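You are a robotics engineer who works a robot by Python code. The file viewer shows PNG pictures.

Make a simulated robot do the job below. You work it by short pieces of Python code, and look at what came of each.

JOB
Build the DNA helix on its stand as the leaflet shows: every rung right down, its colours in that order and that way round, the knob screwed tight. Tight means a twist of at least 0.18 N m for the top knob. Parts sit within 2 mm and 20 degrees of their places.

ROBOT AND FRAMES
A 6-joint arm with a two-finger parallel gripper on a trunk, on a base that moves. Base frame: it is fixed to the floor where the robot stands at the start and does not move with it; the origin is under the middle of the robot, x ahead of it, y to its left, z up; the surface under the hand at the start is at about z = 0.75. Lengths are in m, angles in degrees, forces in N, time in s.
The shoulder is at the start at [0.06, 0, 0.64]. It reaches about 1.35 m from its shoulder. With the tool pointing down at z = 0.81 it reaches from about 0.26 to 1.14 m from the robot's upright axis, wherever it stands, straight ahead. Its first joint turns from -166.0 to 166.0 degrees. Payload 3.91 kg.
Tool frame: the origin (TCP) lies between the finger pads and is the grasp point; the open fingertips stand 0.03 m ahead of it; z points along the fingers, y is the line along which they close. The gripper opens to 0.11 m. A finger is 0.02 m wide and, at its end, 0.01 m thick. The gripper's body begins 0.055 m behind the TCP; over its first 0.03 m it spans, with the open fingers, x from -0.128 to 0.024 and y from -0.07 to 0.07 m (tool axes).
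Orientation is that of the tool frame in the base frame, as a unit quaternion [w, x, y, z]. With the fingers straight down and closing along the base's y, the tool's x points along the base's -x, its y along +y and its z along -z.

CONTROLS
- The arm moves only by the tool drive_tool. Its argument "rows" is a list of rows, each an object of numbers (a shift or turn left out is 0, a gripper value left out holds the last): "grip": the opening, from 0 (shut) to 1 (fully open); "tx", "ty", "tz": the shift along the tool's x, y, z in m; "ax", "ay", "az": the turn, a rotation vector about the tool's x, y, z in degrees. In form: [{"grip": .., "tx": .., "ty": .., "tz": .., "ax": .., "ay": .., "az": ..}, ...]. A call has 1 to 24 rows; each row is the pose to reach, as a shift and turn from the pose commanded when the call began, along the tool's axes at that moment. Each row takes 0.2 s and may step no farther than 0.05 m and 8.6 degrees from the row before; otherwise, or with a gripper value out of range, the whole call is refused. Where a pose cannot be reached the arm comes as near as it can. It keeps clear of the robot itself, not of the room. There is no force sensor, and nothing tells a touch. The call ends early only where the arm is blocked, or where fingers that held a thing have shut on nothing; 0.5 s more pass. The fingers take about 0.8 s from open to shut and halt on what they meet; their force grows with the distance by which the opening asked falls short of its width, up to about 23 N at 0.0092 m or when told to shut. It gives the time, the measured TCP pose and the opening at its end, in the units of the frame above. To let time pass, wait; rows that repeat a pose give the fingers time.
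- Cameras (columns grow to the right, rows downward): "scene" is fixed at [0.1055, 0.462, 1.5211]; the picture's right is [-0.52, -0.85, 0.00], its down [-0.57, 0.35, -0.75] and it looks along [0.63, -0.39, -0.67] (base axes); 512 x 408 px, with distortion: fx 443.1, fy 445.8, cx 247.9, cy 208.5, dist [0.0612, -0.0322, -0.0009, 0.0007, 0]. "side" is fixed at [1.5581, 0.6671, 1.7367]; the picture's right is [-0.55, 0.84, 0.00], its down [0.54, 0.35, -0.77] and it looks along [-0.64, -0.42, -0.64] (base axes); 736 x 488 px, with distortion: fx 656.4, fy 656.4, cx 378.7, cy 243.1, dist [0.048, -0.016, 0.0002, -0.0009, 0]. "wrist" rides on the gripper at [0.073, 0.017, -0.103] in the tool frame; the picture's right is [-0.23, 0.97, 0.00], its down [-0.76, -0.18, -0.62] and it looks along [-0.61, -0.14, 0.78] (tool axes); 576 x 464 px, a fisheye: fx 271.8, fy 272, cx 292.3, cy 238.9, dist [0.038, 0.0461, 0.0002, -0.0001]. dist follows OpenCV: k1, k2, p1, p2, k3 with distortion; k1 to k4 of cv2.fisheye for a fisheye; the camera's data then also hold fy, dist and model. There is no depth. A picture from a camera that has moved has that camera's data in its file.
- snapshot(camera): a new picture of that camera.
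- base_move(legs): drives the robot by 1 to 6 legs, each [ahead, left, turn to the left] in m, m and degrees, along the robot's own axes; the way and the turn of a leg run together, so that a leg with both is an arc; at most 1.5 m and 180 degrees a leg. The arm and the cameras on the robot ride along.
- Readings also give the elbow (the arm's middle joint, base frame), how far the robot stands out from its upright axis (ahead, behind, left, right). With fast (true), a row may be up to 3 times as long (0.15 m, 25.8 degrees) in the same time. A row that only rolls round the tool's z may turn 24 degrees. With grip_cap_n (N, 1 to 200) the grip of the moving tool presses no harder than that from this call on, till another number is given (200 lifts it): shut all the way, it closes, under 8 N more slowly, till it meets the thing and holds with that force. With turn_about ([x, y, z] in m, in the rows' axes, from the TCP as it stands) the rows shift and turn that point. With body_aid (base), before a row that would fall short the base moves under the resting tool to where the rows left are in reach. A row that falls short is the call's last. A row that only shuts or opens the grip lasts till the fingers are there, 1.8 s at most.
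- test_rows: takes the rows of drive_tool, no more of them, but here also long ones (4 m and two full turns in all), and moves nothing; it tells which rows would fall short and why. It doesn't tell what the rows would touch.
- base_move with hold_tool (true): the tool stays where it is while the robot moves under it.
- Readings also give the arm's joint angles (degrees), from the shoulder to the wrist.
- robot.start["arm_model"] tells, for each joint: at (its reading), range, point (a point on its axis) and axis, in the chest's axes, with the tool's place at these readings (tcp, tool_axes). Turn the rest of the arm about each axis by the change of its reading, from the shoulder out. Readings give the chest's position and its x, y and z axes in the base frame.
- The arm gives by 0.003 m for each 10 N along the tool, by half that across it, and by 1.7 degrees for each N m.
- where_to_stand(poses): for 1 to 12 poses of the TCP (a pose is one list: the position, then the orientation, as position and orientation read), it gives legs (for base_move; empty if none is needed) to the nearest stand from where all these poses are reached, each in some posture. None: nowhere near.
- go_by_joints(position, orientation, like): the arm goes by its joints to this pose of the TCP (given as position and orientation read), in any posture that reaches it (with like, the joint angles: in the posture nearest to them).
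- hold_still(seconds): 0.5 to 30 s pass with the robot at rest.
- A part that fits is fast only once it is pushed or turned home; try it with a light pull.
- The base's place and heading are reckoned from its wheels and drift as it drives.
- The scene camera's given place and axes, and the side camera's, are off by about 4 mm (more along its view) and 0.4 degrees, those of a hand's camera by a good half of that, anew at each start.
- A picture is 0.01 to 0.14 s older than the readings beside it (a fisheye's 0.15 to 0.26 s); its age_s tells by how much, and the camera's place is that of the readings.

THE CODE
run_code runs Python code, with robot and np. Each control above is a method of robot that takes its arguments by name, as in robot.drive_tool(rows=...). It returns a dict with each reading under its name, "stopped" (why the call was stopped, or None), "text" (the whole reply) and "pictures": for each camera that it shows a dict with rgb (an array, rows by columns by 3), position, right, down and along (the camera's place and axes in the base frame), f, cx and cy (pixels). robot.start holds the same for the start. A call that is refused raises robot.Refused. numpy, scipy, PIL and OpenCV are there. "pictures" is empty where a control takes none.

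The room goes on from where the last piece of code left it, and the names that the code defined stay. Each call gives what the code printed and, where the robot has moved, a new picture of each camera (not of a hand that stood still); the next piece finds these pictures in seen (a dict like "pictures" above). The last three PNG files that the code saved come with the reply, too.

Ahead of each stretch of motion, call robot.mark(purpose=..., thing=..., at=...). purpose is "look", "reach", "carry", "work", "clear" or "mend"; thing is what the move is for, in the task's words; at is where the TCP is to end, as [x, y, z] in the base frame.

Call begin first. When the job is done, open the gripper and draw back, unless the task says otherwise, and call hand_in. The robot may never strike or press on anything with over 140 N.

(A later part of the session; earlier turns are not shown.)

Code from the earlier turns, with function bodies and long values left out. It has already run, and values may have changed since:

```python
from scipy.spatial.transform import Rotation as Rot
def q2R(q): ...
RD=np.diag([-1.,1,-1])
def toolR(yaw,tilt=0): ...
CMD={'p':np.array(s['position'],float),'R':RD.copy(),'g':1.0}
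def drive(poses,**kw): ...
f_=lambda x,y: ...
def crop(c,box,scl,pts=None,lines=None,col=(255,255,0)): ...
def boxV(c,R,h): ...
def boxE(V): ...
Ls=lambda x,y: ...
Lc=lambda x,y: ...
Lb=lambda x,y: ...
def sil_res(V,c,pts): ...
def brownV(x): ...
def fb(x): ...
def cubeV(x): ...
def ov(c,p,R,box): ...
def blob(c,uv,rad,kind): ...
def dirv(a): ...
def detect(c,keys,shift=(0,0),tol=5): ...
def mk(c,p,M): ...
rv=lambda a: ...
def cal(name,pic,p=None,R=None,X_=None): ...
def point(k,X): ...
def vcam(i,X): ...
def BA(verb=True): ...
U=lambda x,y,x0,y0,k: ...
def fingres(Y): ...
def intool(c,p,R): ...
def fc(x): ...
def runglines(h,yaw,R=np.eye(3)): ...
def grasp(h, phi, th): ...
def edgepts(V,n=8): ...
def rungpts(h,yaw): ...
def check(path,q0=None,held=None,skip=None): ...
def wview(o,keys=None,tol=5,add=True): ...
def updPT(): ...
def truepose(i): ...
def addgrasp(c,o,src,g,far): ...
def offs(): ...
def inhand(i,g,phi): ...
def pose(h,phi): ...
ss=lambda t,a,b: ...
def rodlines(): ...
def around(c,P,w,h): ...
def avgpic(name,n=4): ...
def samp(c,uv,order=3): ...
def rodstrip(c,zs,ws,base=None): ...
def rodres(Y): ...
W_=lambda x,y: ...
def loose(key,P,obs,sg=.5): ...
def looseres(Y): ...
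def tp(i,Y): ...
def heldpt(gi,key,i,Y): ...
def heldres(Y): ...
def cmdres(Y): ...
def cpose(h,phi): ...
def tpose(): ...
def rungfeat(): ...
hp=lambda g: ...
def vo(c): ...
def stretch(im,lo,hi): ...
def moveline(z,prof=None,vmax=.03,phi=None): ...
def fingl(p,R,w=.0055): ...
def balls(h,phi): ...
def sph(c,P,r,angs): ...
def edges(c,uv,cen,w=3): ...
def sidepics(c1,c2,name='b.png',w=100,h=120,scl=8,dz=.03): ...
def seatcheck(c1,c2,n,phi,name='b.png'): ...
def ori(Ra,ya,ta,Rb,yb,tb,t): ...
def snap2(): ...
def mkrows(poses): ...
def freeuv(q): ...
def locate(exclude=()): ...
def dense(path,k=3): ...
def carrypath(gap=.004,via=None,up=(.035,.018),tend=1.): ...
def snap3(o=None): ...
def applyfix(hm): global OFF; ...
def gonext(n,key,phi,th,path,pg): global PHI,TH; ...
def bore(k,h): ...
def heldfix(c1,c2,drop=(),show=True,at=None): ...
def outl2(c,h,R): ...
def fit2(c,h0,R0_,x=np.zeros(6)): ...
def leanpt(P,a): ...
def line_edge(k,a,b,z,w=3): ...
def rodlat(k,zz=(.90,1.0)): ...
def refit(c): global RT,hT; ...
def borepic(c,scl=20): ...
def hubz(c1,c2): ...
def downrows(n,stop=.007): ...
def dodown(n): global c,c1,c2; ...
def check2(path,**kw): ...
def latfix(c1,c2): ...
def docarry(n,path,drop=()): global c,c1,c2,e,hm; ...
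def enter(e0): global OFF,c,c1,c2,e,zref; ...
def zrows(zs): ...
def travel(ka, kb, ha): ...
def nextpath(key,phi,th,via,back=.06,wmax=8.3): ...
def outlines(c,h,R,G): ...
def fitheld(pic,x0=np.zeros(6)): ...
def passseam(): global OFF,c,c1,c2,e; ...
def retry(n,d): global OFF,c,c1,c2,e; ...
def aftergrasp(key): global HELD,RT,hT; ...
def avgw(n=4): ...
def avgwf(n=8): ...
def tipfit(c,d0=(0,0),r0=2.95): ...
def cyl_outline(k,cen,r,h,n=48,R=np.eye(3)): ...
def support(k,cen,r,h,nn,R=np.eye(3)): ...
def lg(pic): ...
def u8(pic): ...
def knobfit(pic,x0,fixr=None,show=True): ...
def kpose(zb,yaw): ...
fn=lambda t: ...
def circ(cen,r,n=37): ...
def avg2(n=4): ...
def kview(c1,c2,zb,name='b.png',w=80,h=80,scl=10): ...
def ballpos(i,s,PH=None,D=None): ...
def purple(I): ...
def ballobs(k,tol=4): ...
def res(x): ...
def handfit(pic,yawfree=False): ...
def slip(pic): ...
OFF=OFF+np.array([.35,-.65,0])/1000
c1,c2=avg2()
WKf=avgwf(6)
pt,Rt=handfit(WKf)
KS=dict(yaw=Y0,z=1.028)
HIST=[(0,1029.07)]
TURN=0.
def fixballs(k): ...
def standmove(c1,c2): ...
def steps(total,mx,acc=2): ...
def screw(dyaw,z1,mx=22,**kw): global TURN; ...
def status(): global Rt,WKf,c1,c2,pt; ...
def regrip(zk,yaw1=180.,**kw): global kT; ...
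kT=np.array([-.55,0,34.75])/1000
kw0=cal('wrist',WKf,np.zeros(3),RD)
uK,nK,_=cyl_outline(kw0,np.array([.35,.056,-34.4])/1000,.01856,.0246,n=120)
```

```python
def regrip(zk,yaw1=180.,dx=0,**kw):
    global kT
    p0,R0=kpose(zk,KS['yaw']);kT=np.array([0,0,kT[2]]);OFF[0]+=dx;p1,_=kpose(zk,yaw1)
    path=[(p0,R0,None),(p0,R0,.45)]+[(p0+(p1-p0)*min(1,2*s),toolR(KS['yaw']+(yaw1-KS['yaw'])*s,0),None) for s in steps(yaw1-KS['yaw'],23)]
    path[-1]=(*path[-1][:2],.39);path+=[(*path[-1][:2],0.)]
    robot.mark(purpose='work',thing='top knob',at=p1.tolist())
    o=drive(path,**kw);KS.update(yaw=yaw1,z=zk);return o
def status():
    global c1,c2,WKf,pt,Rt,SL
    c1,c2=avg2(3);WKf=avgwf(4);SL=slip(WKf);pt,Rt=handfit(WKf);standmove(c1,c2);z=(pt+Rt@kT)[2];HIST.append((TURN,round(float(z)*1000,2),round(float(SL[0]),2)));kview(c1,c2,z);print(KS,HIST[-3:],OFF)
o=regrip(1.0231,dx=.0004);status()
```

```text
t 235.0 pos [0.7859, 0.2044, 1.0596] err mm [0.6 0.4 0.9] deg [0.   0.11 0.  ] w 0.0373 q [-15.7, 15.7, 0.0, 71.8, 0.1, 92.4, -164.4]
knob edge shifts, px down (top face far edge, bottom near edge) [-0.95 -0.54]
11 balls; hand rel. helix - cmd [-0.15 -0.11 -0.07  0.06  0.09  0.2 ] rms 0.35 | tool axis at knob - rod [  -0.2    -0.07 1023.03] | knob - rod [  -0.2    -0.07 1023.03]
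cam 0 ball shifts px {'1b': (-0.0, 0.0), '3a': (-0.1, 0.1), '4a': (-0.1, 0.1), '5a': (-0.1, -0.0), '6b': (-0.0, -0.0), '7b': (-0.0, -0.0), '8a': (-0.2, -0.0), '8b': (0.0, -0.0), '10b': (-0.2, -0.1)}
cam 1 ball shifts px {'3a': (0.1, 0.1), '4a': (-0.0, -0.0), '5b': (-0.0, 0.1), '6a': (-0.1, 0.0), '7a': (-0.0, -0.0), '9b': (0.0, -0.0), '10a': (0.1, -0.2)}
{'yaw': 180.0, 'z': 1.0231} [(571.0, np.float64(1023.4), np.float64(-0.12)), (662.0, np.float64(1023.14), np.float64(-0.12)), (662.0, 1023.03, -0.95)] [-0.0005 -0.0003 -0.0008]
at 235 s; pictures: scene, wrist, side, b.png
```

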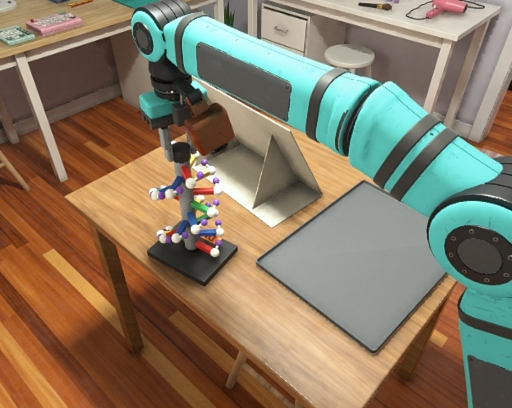

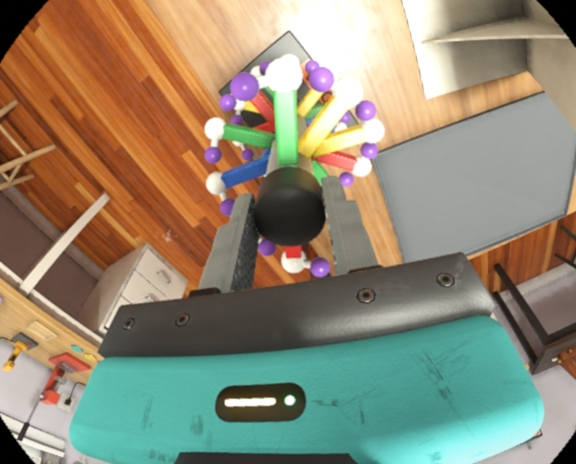

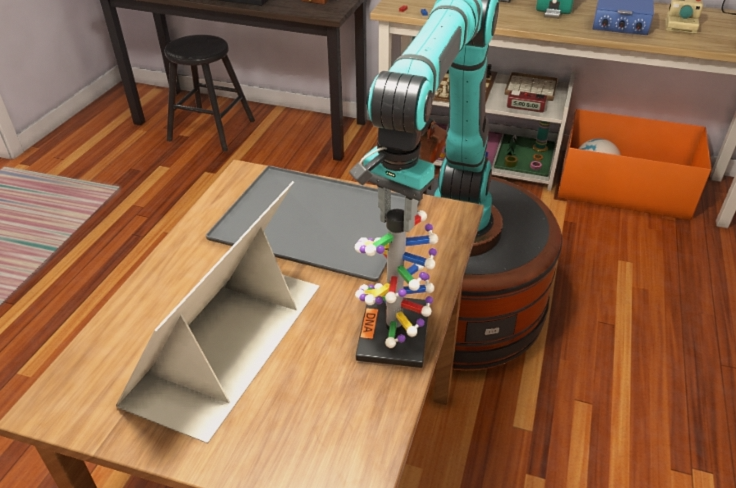

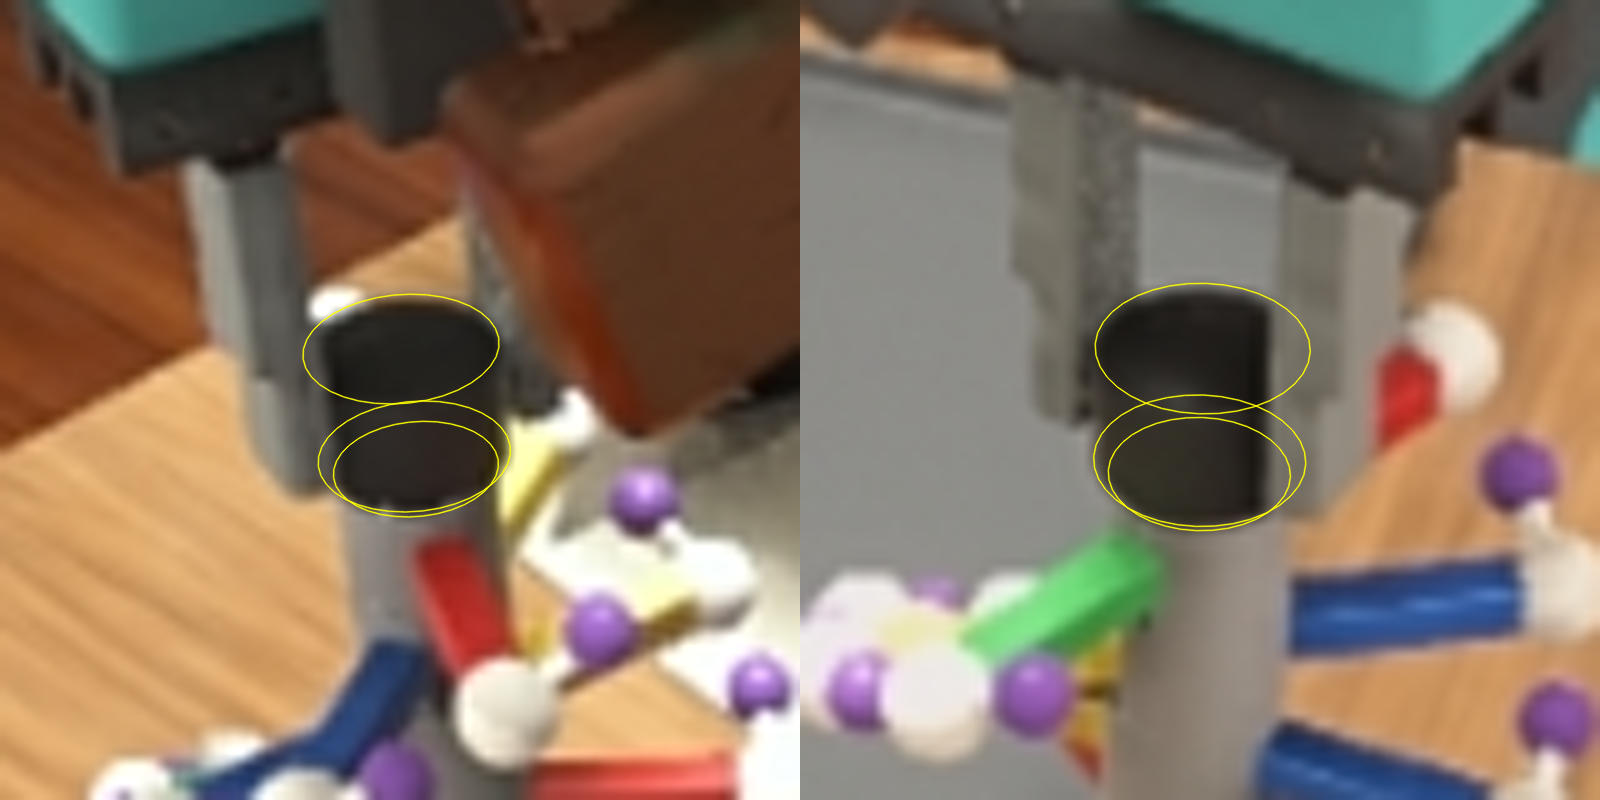

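```python
def screw(dyaw,z1,mx=22,dx=0,**kw):
    global TURN
    path=[]
    for s in steps(dyaw,mx):
        p,R=kpose(KS['z']+(z1-KS['z'])*s,KS['yaw']-dyaw*s);path.append((p-[dx*s,0,0],R,None))
    o=drive(path,**kw);OFF[0]+=dx;KS['yaw']-=dyaw;KS['z']=z1;TURN+=dyaw;return o
kT=np.array([.1,0,34.65])/1000
o=screw(150,1.0214,dx=-.0005);o=robot.hold_still(seconds=.5);status()
```

```text
t 237.1 pos [0.7858, 0.2045, 1.0588] err mm [-0.   0.5  1.9] deg [ 0.05  0.25 -0.2 ] w 0.0373 q [-15.7, 15.8, 0.0, 71.8, 0.0, 92.4, -14.0]
knob edge shifts, px down (top face far edge, bottom near edge) [-1.08 -1.09]
11 balls; hand rel. helix - cmd [-0.3   0.17  1.04  0.02  0.26 -0.25] rms 0.29 | tool axis at knob - rod [  -0.37    0.23 1022.44] | knob - rod [  -0.46    0.18 1022.44]
cam 0 ball shifts px {'1b': (-0.0, 0.0), '3a': (-0.1, 0.1), '4a': (-0.1, 0.1), '5a': (-0.1, -0.0), '6b': (-0.0, -0.0), '7b': (-0.0, -0.0), '8a': (-0.2, -0.0), '8b': (-0.0, -0.0), '10b': (-0.1, -0.1)}
cam 1 ball shifts px {'3a': (0.1, 0.1), '4a': (0.1, 0.1), '5b': (-0.0, 0.0), '6a': (-0.1, 0.1), '7a': (0.1, 0.1), '9b': (-0.0, 0.0), '10a': (0.1, -0.0)}
{'yaw': 30.0, 'z': 1.0214} [(662.0, np.float64(1023.14), np.float64(-0.12)), (662.0, 1023.03, -0.95), (812.0, 1022.44, -1.08)] [-0.001  -0.0003 -0.0008]
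at 238 s; pictures: scene, wrist, side, b.png
```

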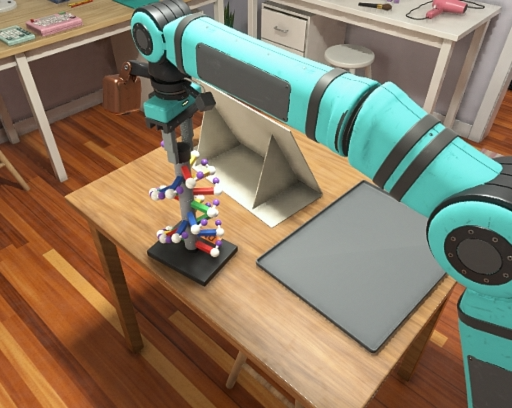

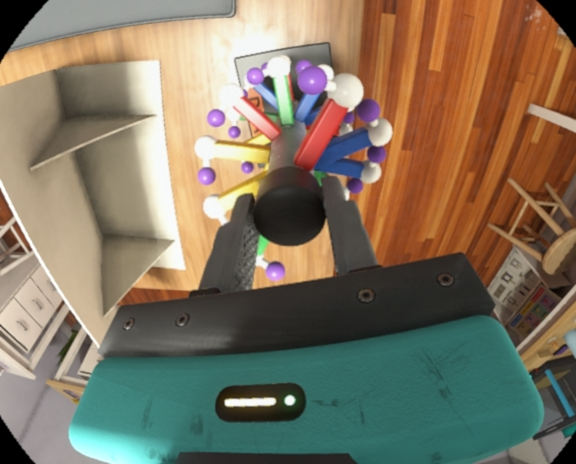

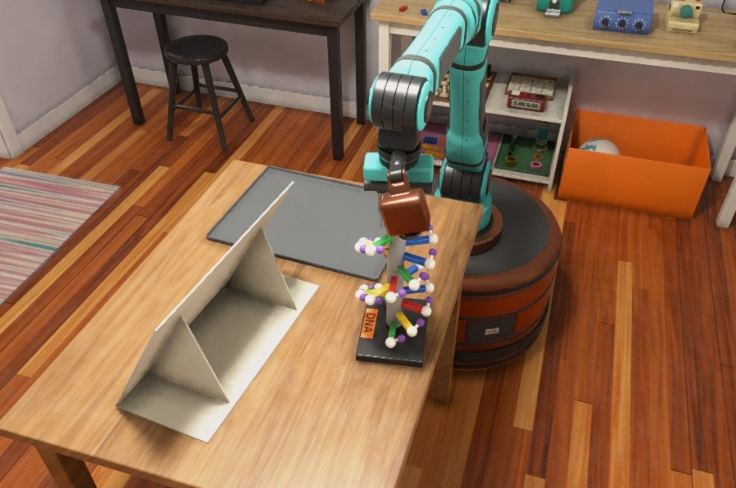

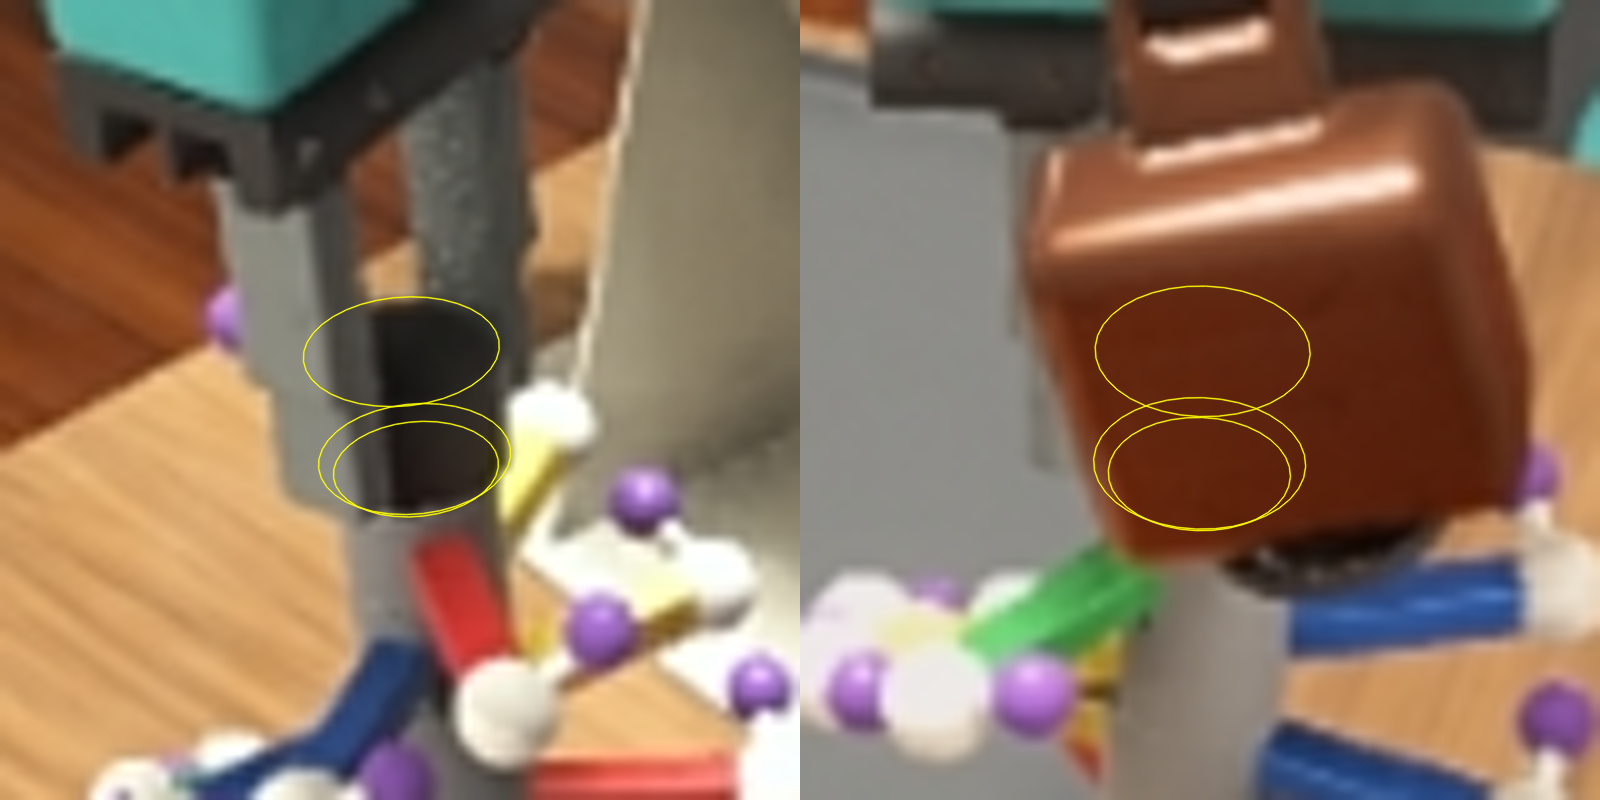

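```python
o=screw(181,1.0207);o=robot.hold_still(seconds=.5);status()
```

```text
t 240.1 pos [0.7854, 0.2039, 1.0568] err mm [-0.3 -0.   0.6] deg [ 0.    0.   -0.29] w 0.0373 q [-15.7, 15.6, 0.0, 72.2, 0.0, 92.0, 167.0]
knob edge shifts, px down (top face far edge, bottom near edge) [-1.09 -1.03]
11 balls; hand rel. helix - cmd [-0.36 -0.12  0.84  0.03 -0.18 -0.23] rms 0.31 | tool axis at knob - rod [  -0.34   -0.15 1021.54] | knob - rod [  -0.26   -0.1  1021.54]
cam 0 ball shifts px {'1b': (-0.0, -0.0), '3a': (-0.1, 0.0), '4a': (-0.1, -0.0), '5a': (-0.1, -0.2), '6b': (0.0, -0.2), '7b': (-0.0, -0.2), '8a': (-0.3, -0.2), '8b': (-0.0, -0.2), '10b': (-0.2, -0.3)}
cam 1 ball shifts px {'3a': (0.1, -0.1), '4a': (0.0, -0.2), '5b': (0.0, -0.1), '6a': (-0.0, -0.1), '7a': (0.0, -0.2), '9b': (0.0, -0.3), '10a': (0.1, -0.2)}
{'yaw': -151.0, 'z': 1.0207} [(662.0, 1023.03, -0.95), (812.0, 1022.44, -1.08), (993.0, 1021.54, -1.09)] [-0.001  -0.0003 -0.0008]
at 241 s; pictures: scene, wrist, side, b.png
```

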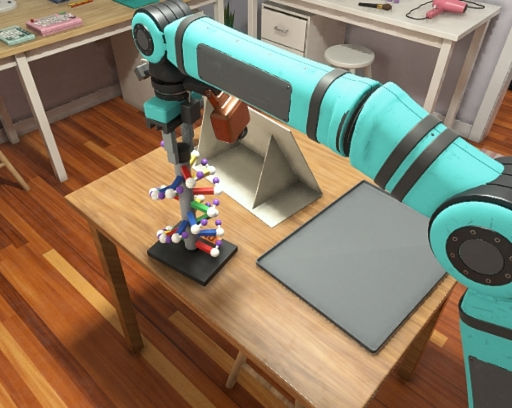

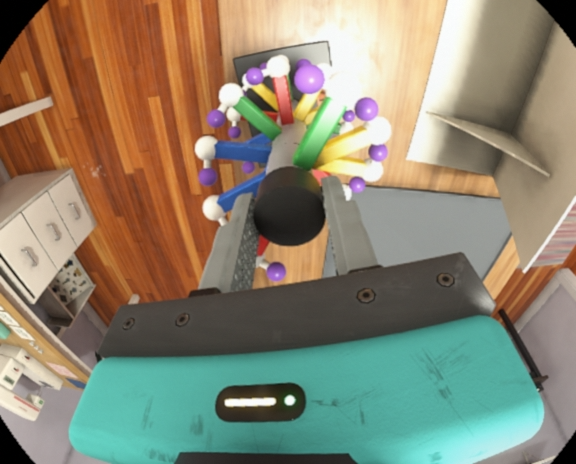

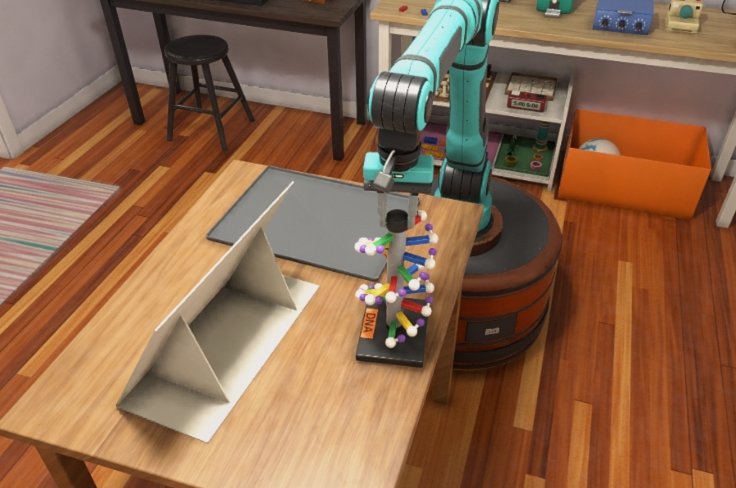

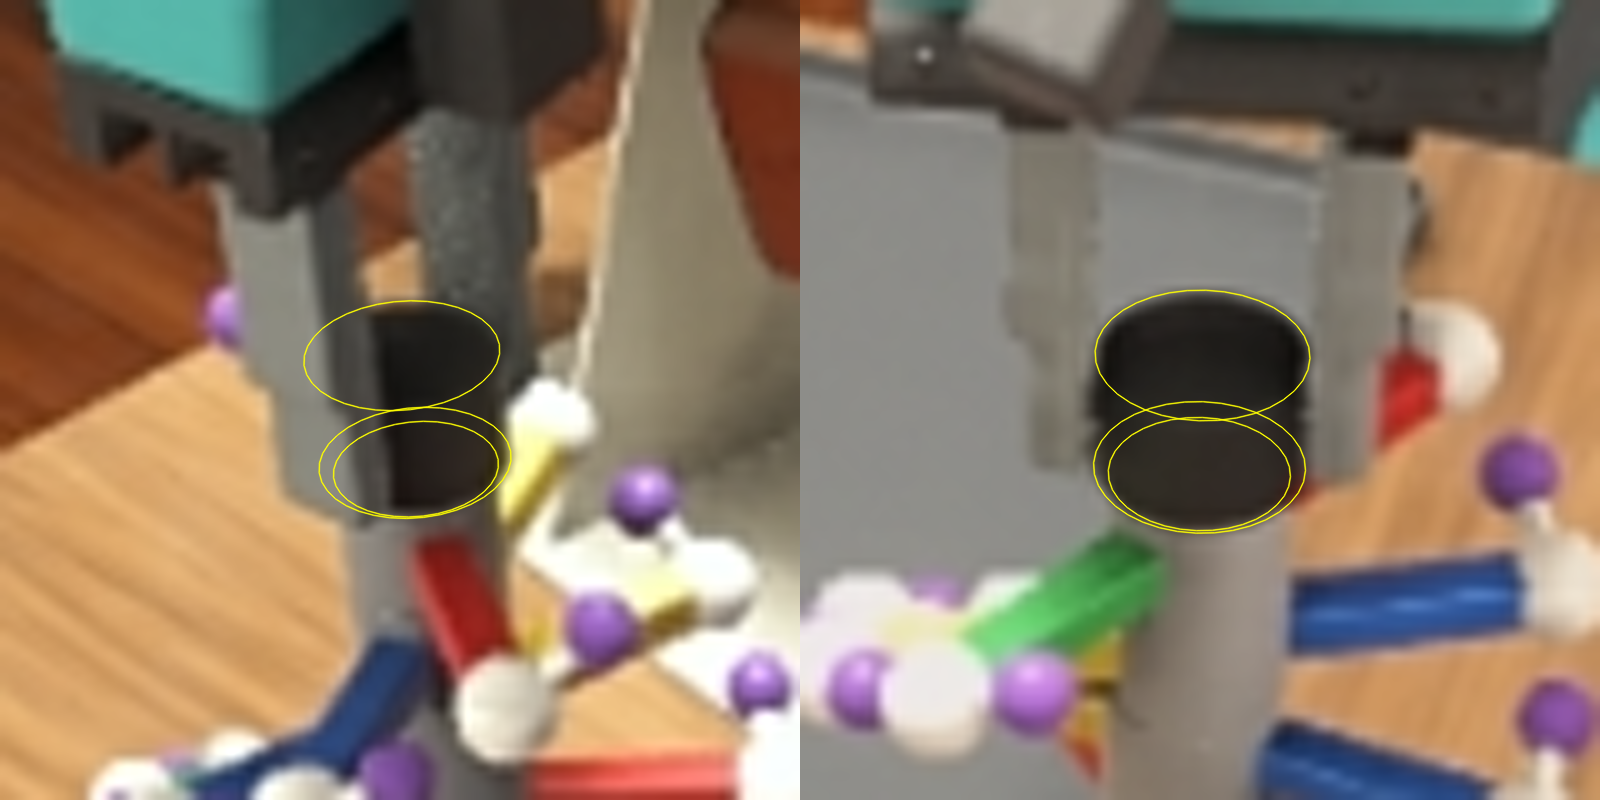

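```python
o=regrip(1.0219,dx=.0005);status()
```

```text
t 245.5 pos [0.7852, 0.204, 1.0571] err mm [-0.1  0.  -0.3] deg [0.11 0.11 0.  ] w 0.0374 q [-15.7, 15.6, 0.0, 72.1, 0.2, 92.2, -164.4]
knob edge shifts, px down (top face far edge, bottom near edge) [-1.94 -1.78]
11 balls; hand rel. helix - cmd [-0.83 -0.08 -0.35  0.15  0.06  0.17] rms 0.34 | tool axis at knob - rod [  -0.87    0.01 1021.55] | knob - rod [  -0.87    0.01 1021.55]
cam 0 ball shifts px {'1b': (-0.0, -0.1), '3a': (-0.1, 0.1), '4a': (-0.1, -0.0), '5a': (-0.0, -0.2), '6b': (0.0, -0.2), '7b': (-0.0, -0.2), '8a': (-0.3, -0.2), '8b': (-0.0, -0.2), '10b': (-0.2, -0.3)}
cam 1 ball shifts px {'3a': (0.1, 0.0), '4a': (0.0, -0.2), '5b': (-0.0, 0.0), '6a': (-0.0, -0.2), '7a': (0.0, -0.2), '9b': (0.0, -0.3), '10a': (0.1, -0.4)}
{'yaw': 180.0, 'z': 1.0219} [(812.0, 1022.44, -1.08), (993.0, 1021.54, -1.09), (993.0, 1021.55, -1.94)] [-0.0005 -0.0003 -0.0008]
at 246 s; pictures: scene, wrist, side, b.png
```

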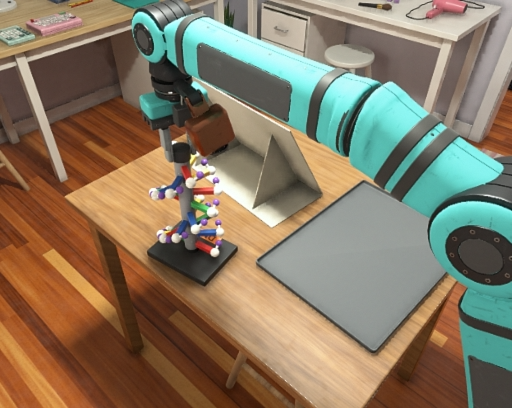

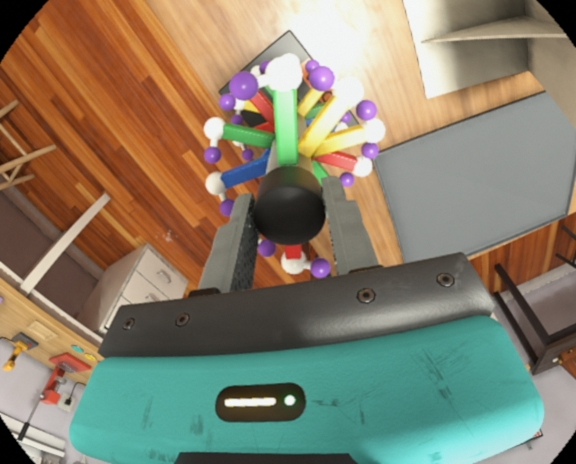

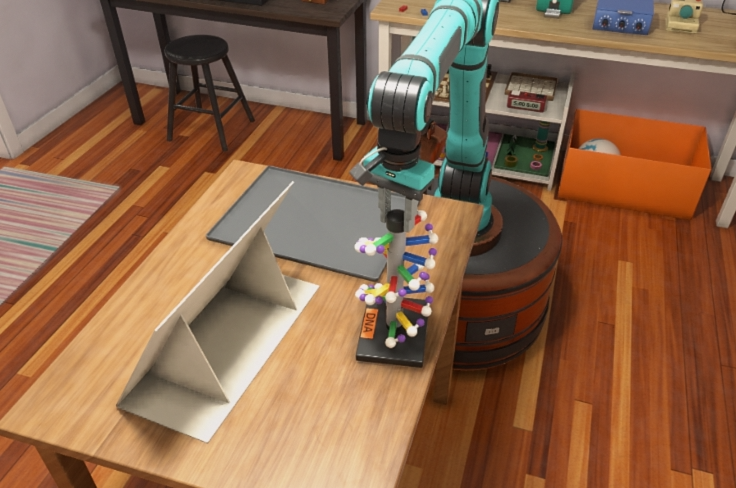

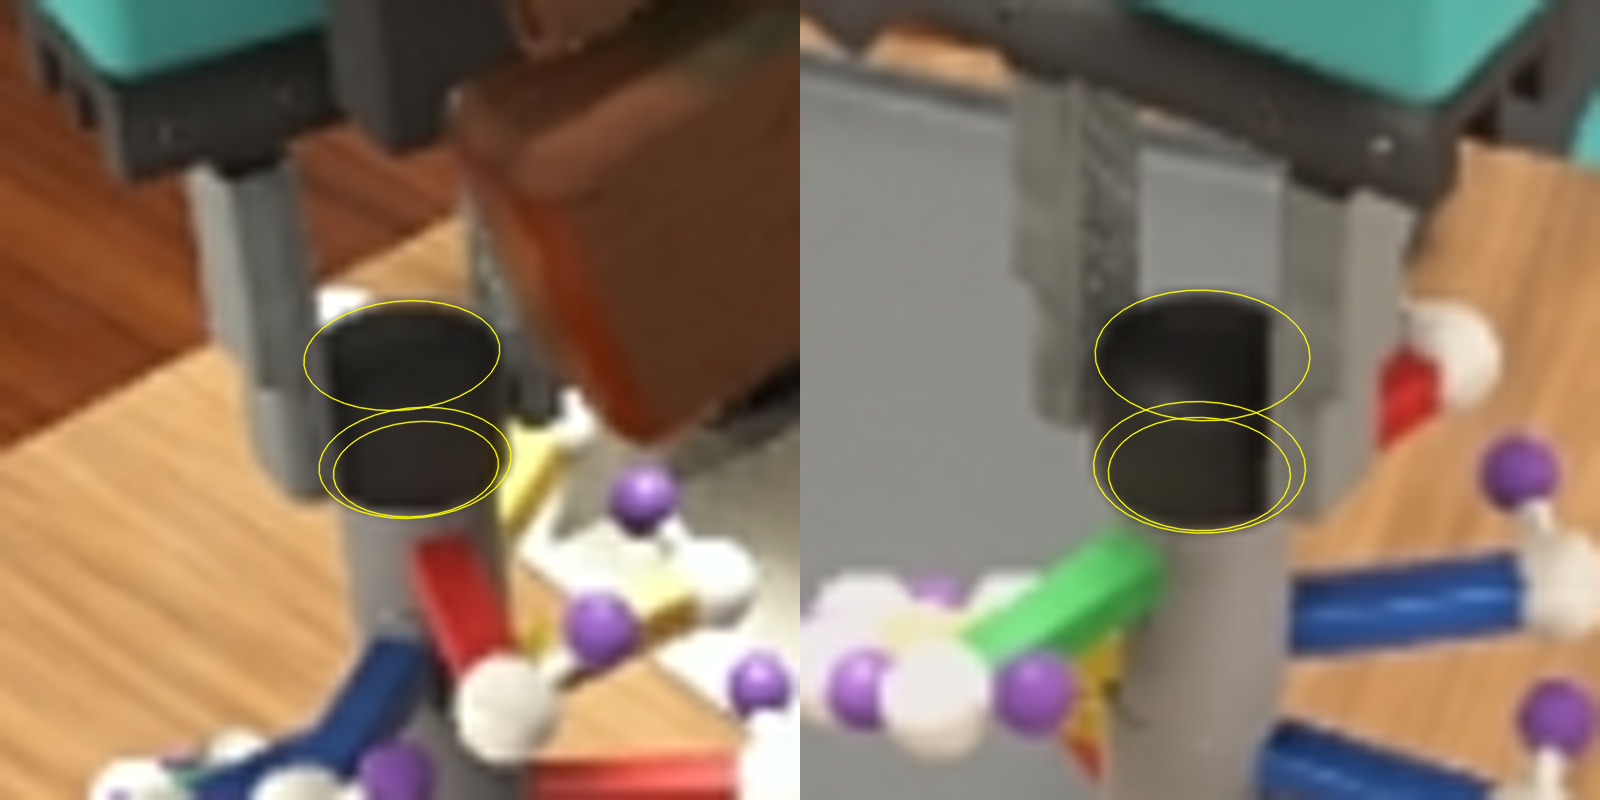

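```python
kT=np.array([.7,0,34.65])/1000;OFF[0]=-.0012;OFF[2]-=.00035;KS['z']=1.02155
print(kpose(KS['z'],180)[0]-CMD['p'])
o=screw(90,1.0202,dx=-.0001);o=robot.hold_still(seconds=.5);status()
```

```text
[0. 0. 0.]
t 247.4 pos [0.7869, 0.2047, 1.0574] err mm [0.8 0.  1.3] deg [-0.08  0.24 -0.08] w 0.0374 q [-15.7, 15.7, 0.0, 72.0, 0.0, 92.3, -74.2]
knob edge shifts, px down (top face far edge, bottom near edge) [-1.43 -1.37]
10 balls; hand rel. helix - cmd [-0.32 -0.37  0.97  0.02  0.31  0.03] rms 0.2 | tool axis at knob - rod [  -0.5     0.34 1021.17] | knob - rod [  -0.5    -0.36 1021.17]
cam 0 ball shifts px {'1b': (0.0, -0.1), '3a': (-0.2, 0.0), '4a': (-0.1, -0.0), '5a': (-0.1, -0.2), '6b': (-0.1, -0.2), '7b': (-0.0, -0.2), '8a': (-0.3, -0.2), '8b': (-0.0, -0.2), '10a': (-0.0, -0.3), '10b': (-0.2, -0.3)}
cam 1 ball shifts px {'3a': (0.1, 0.0), '4a': (0.1, -0.2), '5b': (-0.0, -0.0), '6a': (-0.1, -0.1), '7a': (0.1, -0.2), '9b': (0.0, -0.3), '10a': (0.0, -0.2), '10b': (1.2, -0.4)}
{'yaw': 90.0, 'z': 1.0202} [(993.0, 1021.54, -1.09), (993.0, 1021.55, -1.94), (1083.0, 1021.17, -1.43)] [-0.0013 -0.0003 -0.0012]
at 248 s; pictures: scene, wrist, side, b.png
```

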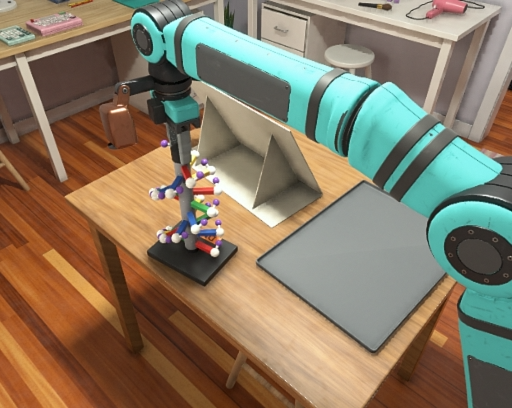

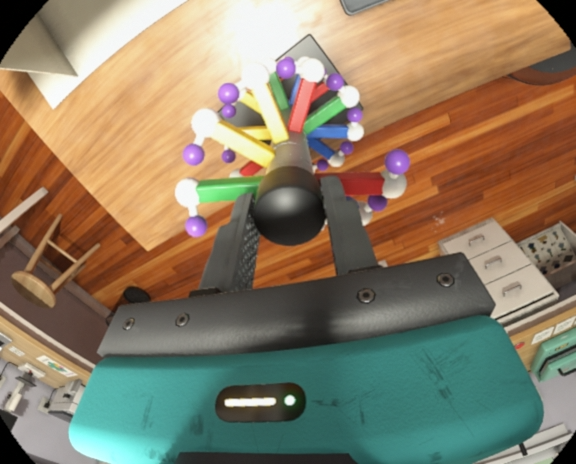

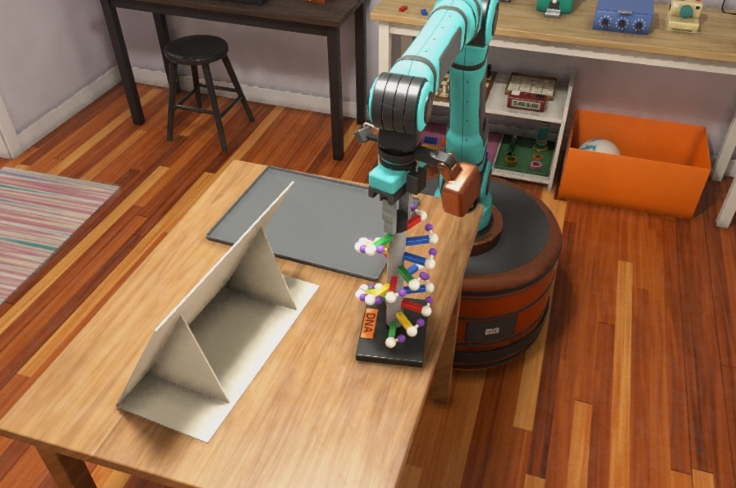

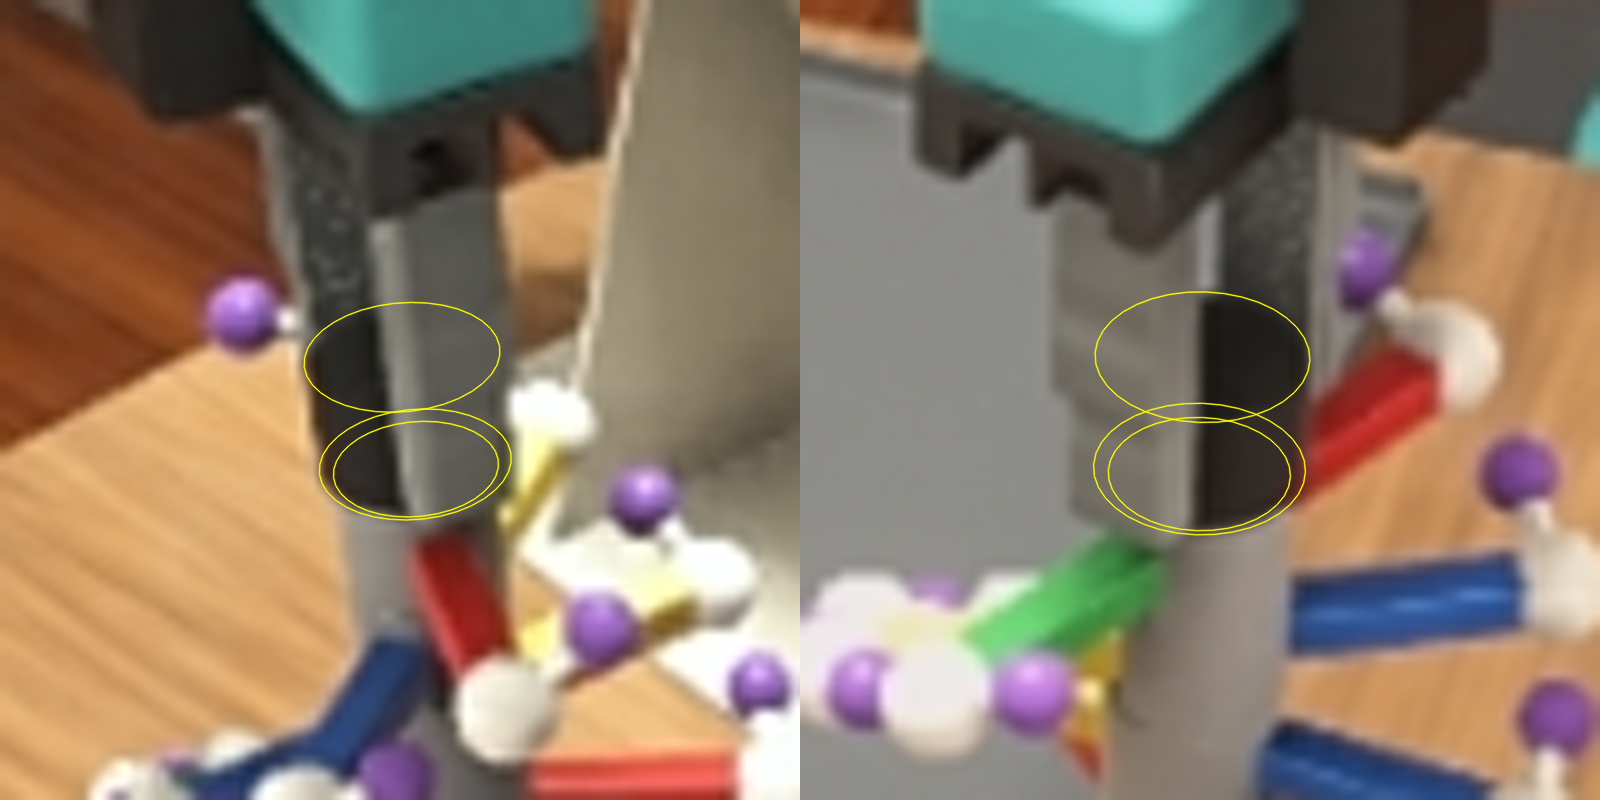

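```python
o=screw(14,1.0190,mx=5,grip_cap_n=11);o=robot.hold_still(seconds=.5);status()
print(o['joint angles'],Rot.from_matrix(q2R(o['orientation'])@CMD['R'].T).as_rotvec(degrees=True))
```

```text
t 249.0 pos [0.787, 0.2046, 1.0574] err mm [ 0.8 -0.1  2.5] deg [-0.12  0.34 -0.06] w 0.0371 q [-15.7, 15.8, 0.0, 71.9, 0.1, 92.3, -60.3]
knob edge shifts, px down (top face far edge, bottom near edge) [-1.42 -1.36]
12 balls; hand rel. helix - cmd [-0.57 -0.19  2.17  0.02  0.27  0.05] rms 0.3 | tool axis at knob - rod [  -0.56    0.5  1021.17] | knob - rod [  -0.73   -0.18 1021.17]
cam 0 ball shifts px {'1b': (0.0, -0.1), '3a': (-0.2, -0.0), '4a': (-0.1, 0.0), '5a': (-0.1, -0.1), '6b': (-0.1, -0.2), '7b': (-0.0, -0.2), '8a': (-0.3, -0.2), '8b': (-0.0, -0.2), '10a': (-0.0, -0.3), '10b': (-0.2, -0.3)}
cam 1 ball shifts px {'3a': (0.1, 0.0), '4a': (0.1, -0.2), '5b': (-0.0, -0.0), '6a': (-0.1, -0.1), '7a': (0.1, -0.2), '9b': (0.0, -0.3), '10a': (0.0, -0.3)}
{'yaw': 76.0, 'z': 1.019} [(993.0, 1021.55, -1.94), (1083.0, 1021.17, -1.43), (1097.0, 1021.17, -1.42)] [-0.0013 -0.0003 -0.0012]
[-15.7, 15.8, 0.0, 71.9, 0.0, 92.3, -60.2] [-0.1214  0.3415 -0.2199]
at 250 s; pictures: scene, wrist, side, b.png
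```

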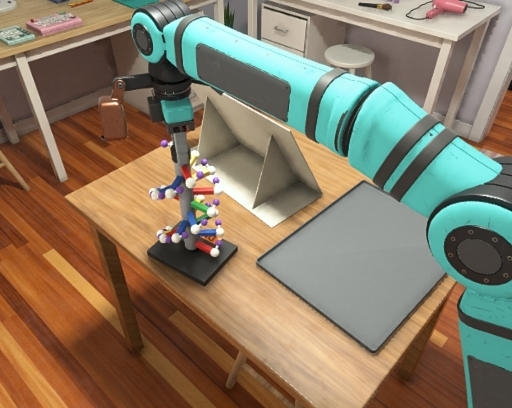

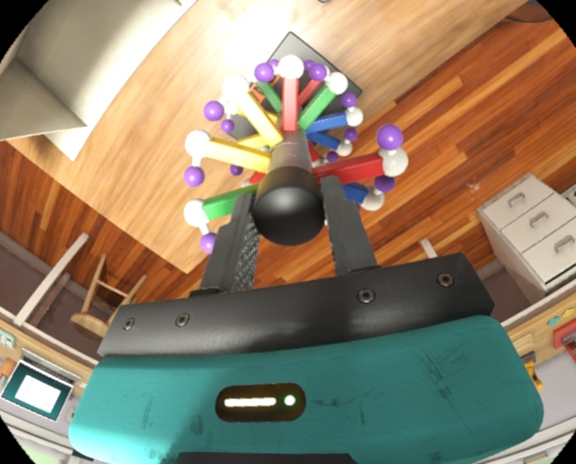

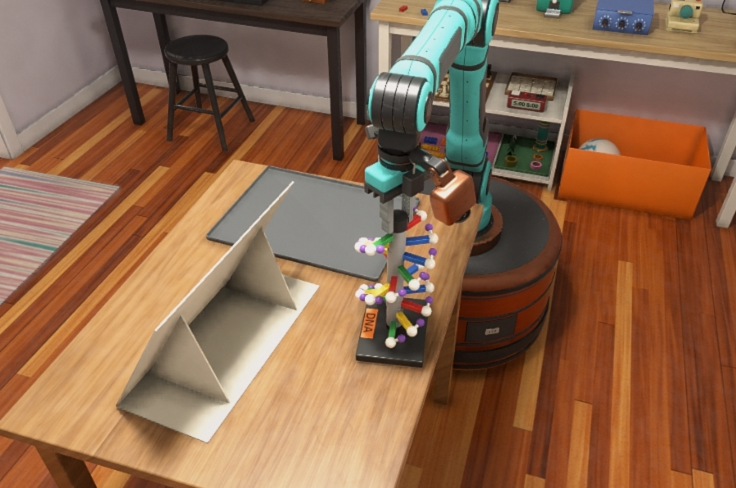

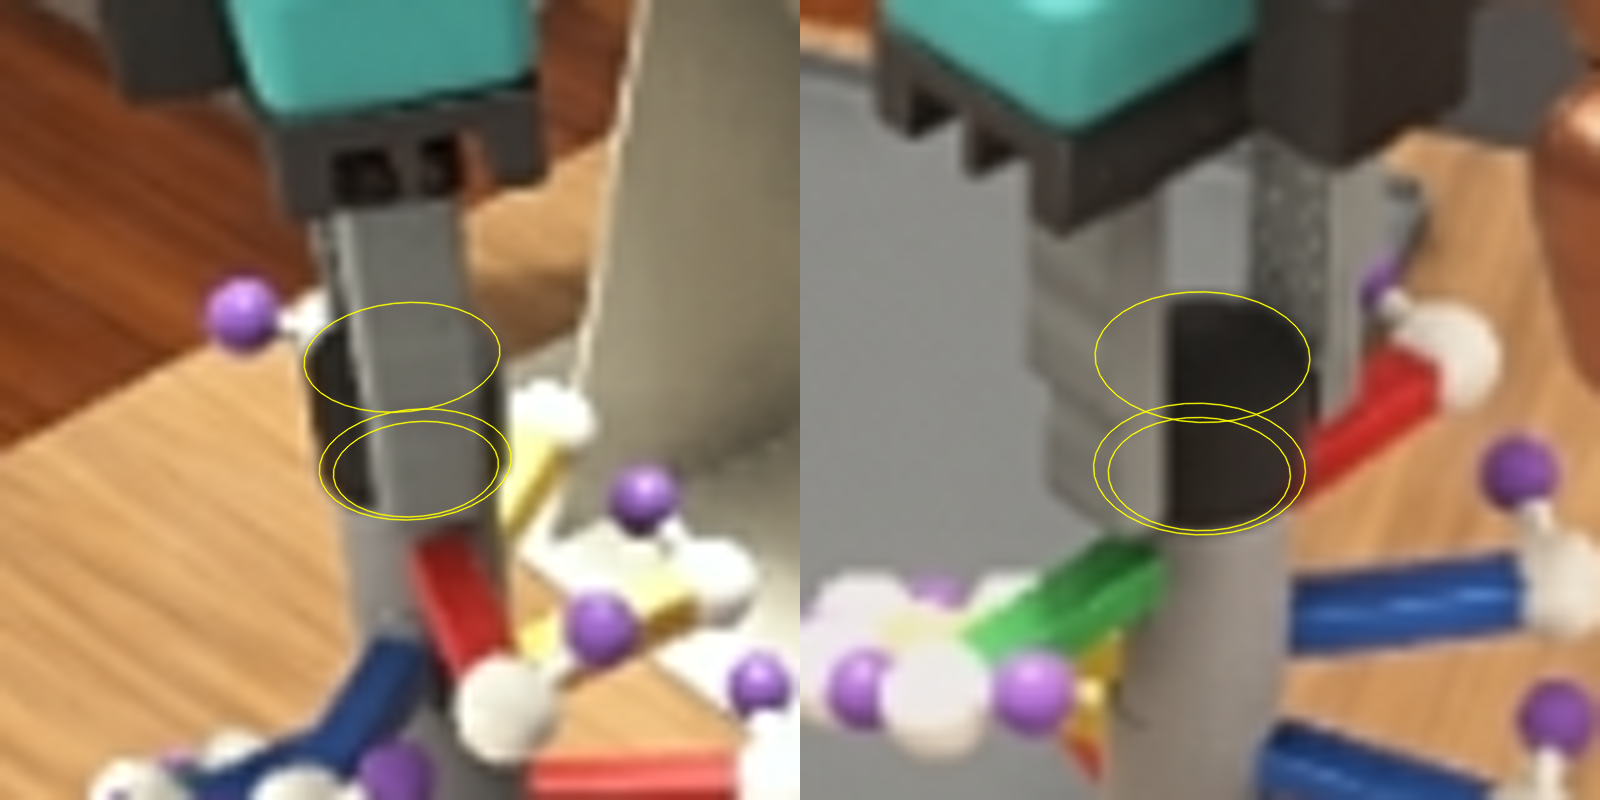

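```python
OFF[0]-=.0002
o=screw(25,1.0189,mx=9);o=robot.hold_still(seconds=.5);status()
print(o['joint angles'],Rot.from_matrix(q2R(o['orientation'])@CMD['R'].T).as_rotvec(degrees=True))
```

```text
t 250.7 pos [0.7872, 0.2046, 1.0572] err mm [0.5 0.1 2.4] deg [0.   0.26 0.08] w 0.0371 q [-15.7, 15.9, 0.0, 71.8, 0.1, 92.4, -35.5]
knob edge shifts, px down (top face far edge, bottom near edge) [-1.42 -1.55]
10 balls; hand rel. helix - cmd [-0.55 -0.28  2.    0.08  0.34  0.25] rms 0.23 | tool axis at knob - rod [  -0.31    0.3  1020.9 ] | knob - rod [  -0.75   -0.24 1020.9 ]
cam 0 ball shifts px {'1b': (0.0, -0.0), '3a': (-0.1, -0.0), '4a': (-0.1, -0.0), '5a': (-0.1, -0.1), '6b': (0.1, -0.2), '7b': (-0.0, -0.2), '8a': (-0.3, -0.2), '8b': (-0.0, -0.2), '10a': (0.1, -0.2)}
cam 1 ball shifts px {'3a': (0.1, 0.0), '4a': (0.1, -0.2), '5b': (-0.1, -0.0), '6a': (-0.1, -0.1), '7a': (0.1, -0.2), '9b': (0.0, -0.3), '10a': (0.1, -0.3)}
{'yaw': 51.0, 'z': 1.0189} [(1083.0, 1021.17, -1.43), (1097.0, 1021.17, -1.42), (1122.0, 1020.9, -1.42)] [-0.0015 -0.0003 -0.0012]
[-15.7, 15.9, 0.0, 71.8, 0.0, 92.4, -35.4] [-0.148   0.3104  0.0795]
at 251 s; pictures: scene, wrist, side, b.png
```

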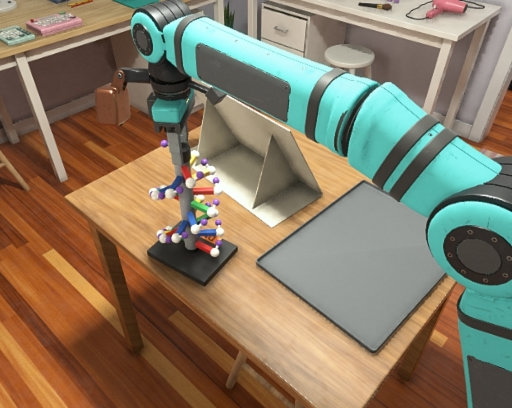

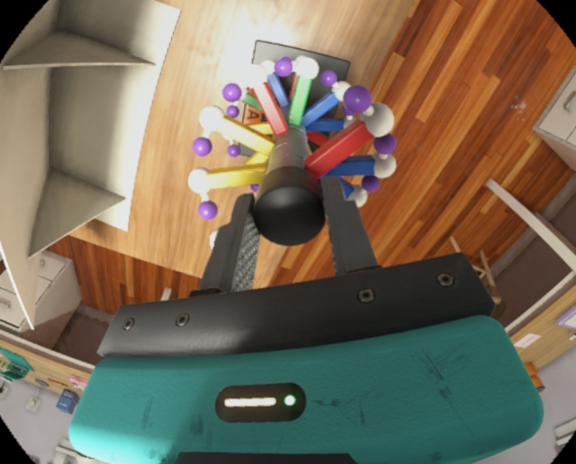

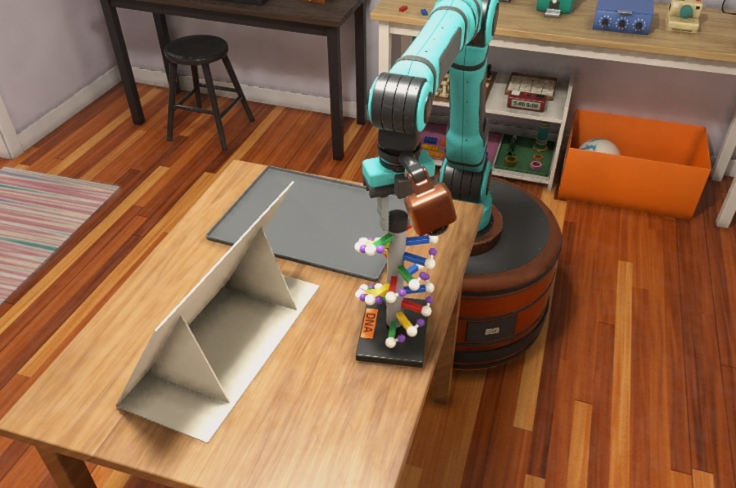

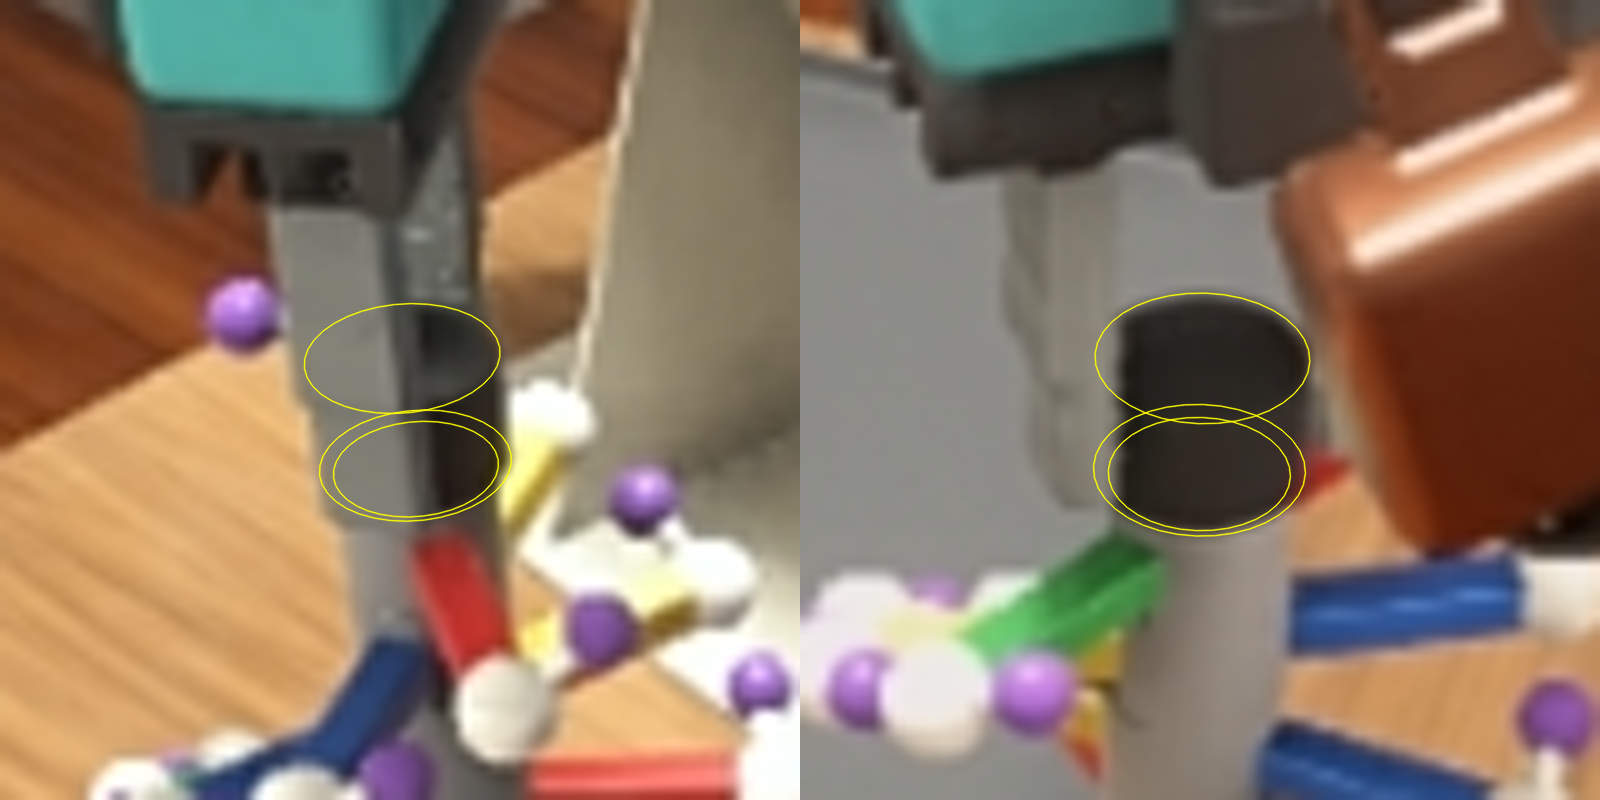

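```python
o=screw(20,1.0188,mx=7);o=robot.hold_still(seconds=.5);status()
print(o['joint angles'],Rot.from_matrix(q2R(o['orientation'])@CMD['R'].T).as_rotvec(degrees=True))
```

```text
t 252.4 pos [0.7876, 0.2048, 1.0576] err mm [0.7 0.5 3. ] deg [-0.01  0.47  0.21] w 0.0369 q [-15.7, 16.0, 0.0, 71.7, 0.1, 92.5, -15.5]
knob edge shifts, px down (top face far edge, bottom near edge) [-1.41 -1.54]
11 balls; hand rel. helix - cmd [-0.63 -0.04  1.94  0.12  0.29  0.21] rms 0.23 | tool axis at knob - rod [  -0.21    0.39 1020.75] | knob - rod [  -0.81    0.03 1020.75]
cam 0 ball shifts px {'1b': (0.0, -0.2), '3a': (-0.1, -0.0), '4a': (-0.2, -0.1), '5a': (-0.2, -0.2), '6b': (-0.1, -0.4), '7b': (-0.1, -0.3), '8a': (-0.4, -0.3), '8b': (-0.1, -0.2), '10b': (-0.3, -0.4)}
cam 1 ball shifts px {'3a': (0.0, 0.1), '4a': (0.1, -0.1), '5b': (-0.1, -0.1), '6a': (-0.1, -0.0), '7a': (0.1, -0.1), '9b': (-0.0, -0.2), '10a': (0.1, -0.1)}
{'yaw': 31.0, 'z': 1.0188} [(1097.0, 1021.17, -1.42), (1122.0, 1020.9, -1.42), (1142.0, 1020.75, -1.41)] [-0.0015 -0.0003 -0.0012]
[-15.7, 16.0, 0.0, 71.7, 0.1, 92.5, -15.4] [-0.0121  0.4725  0.1034]
at 253 s; pictures: scene, wrist, side, b.png
```

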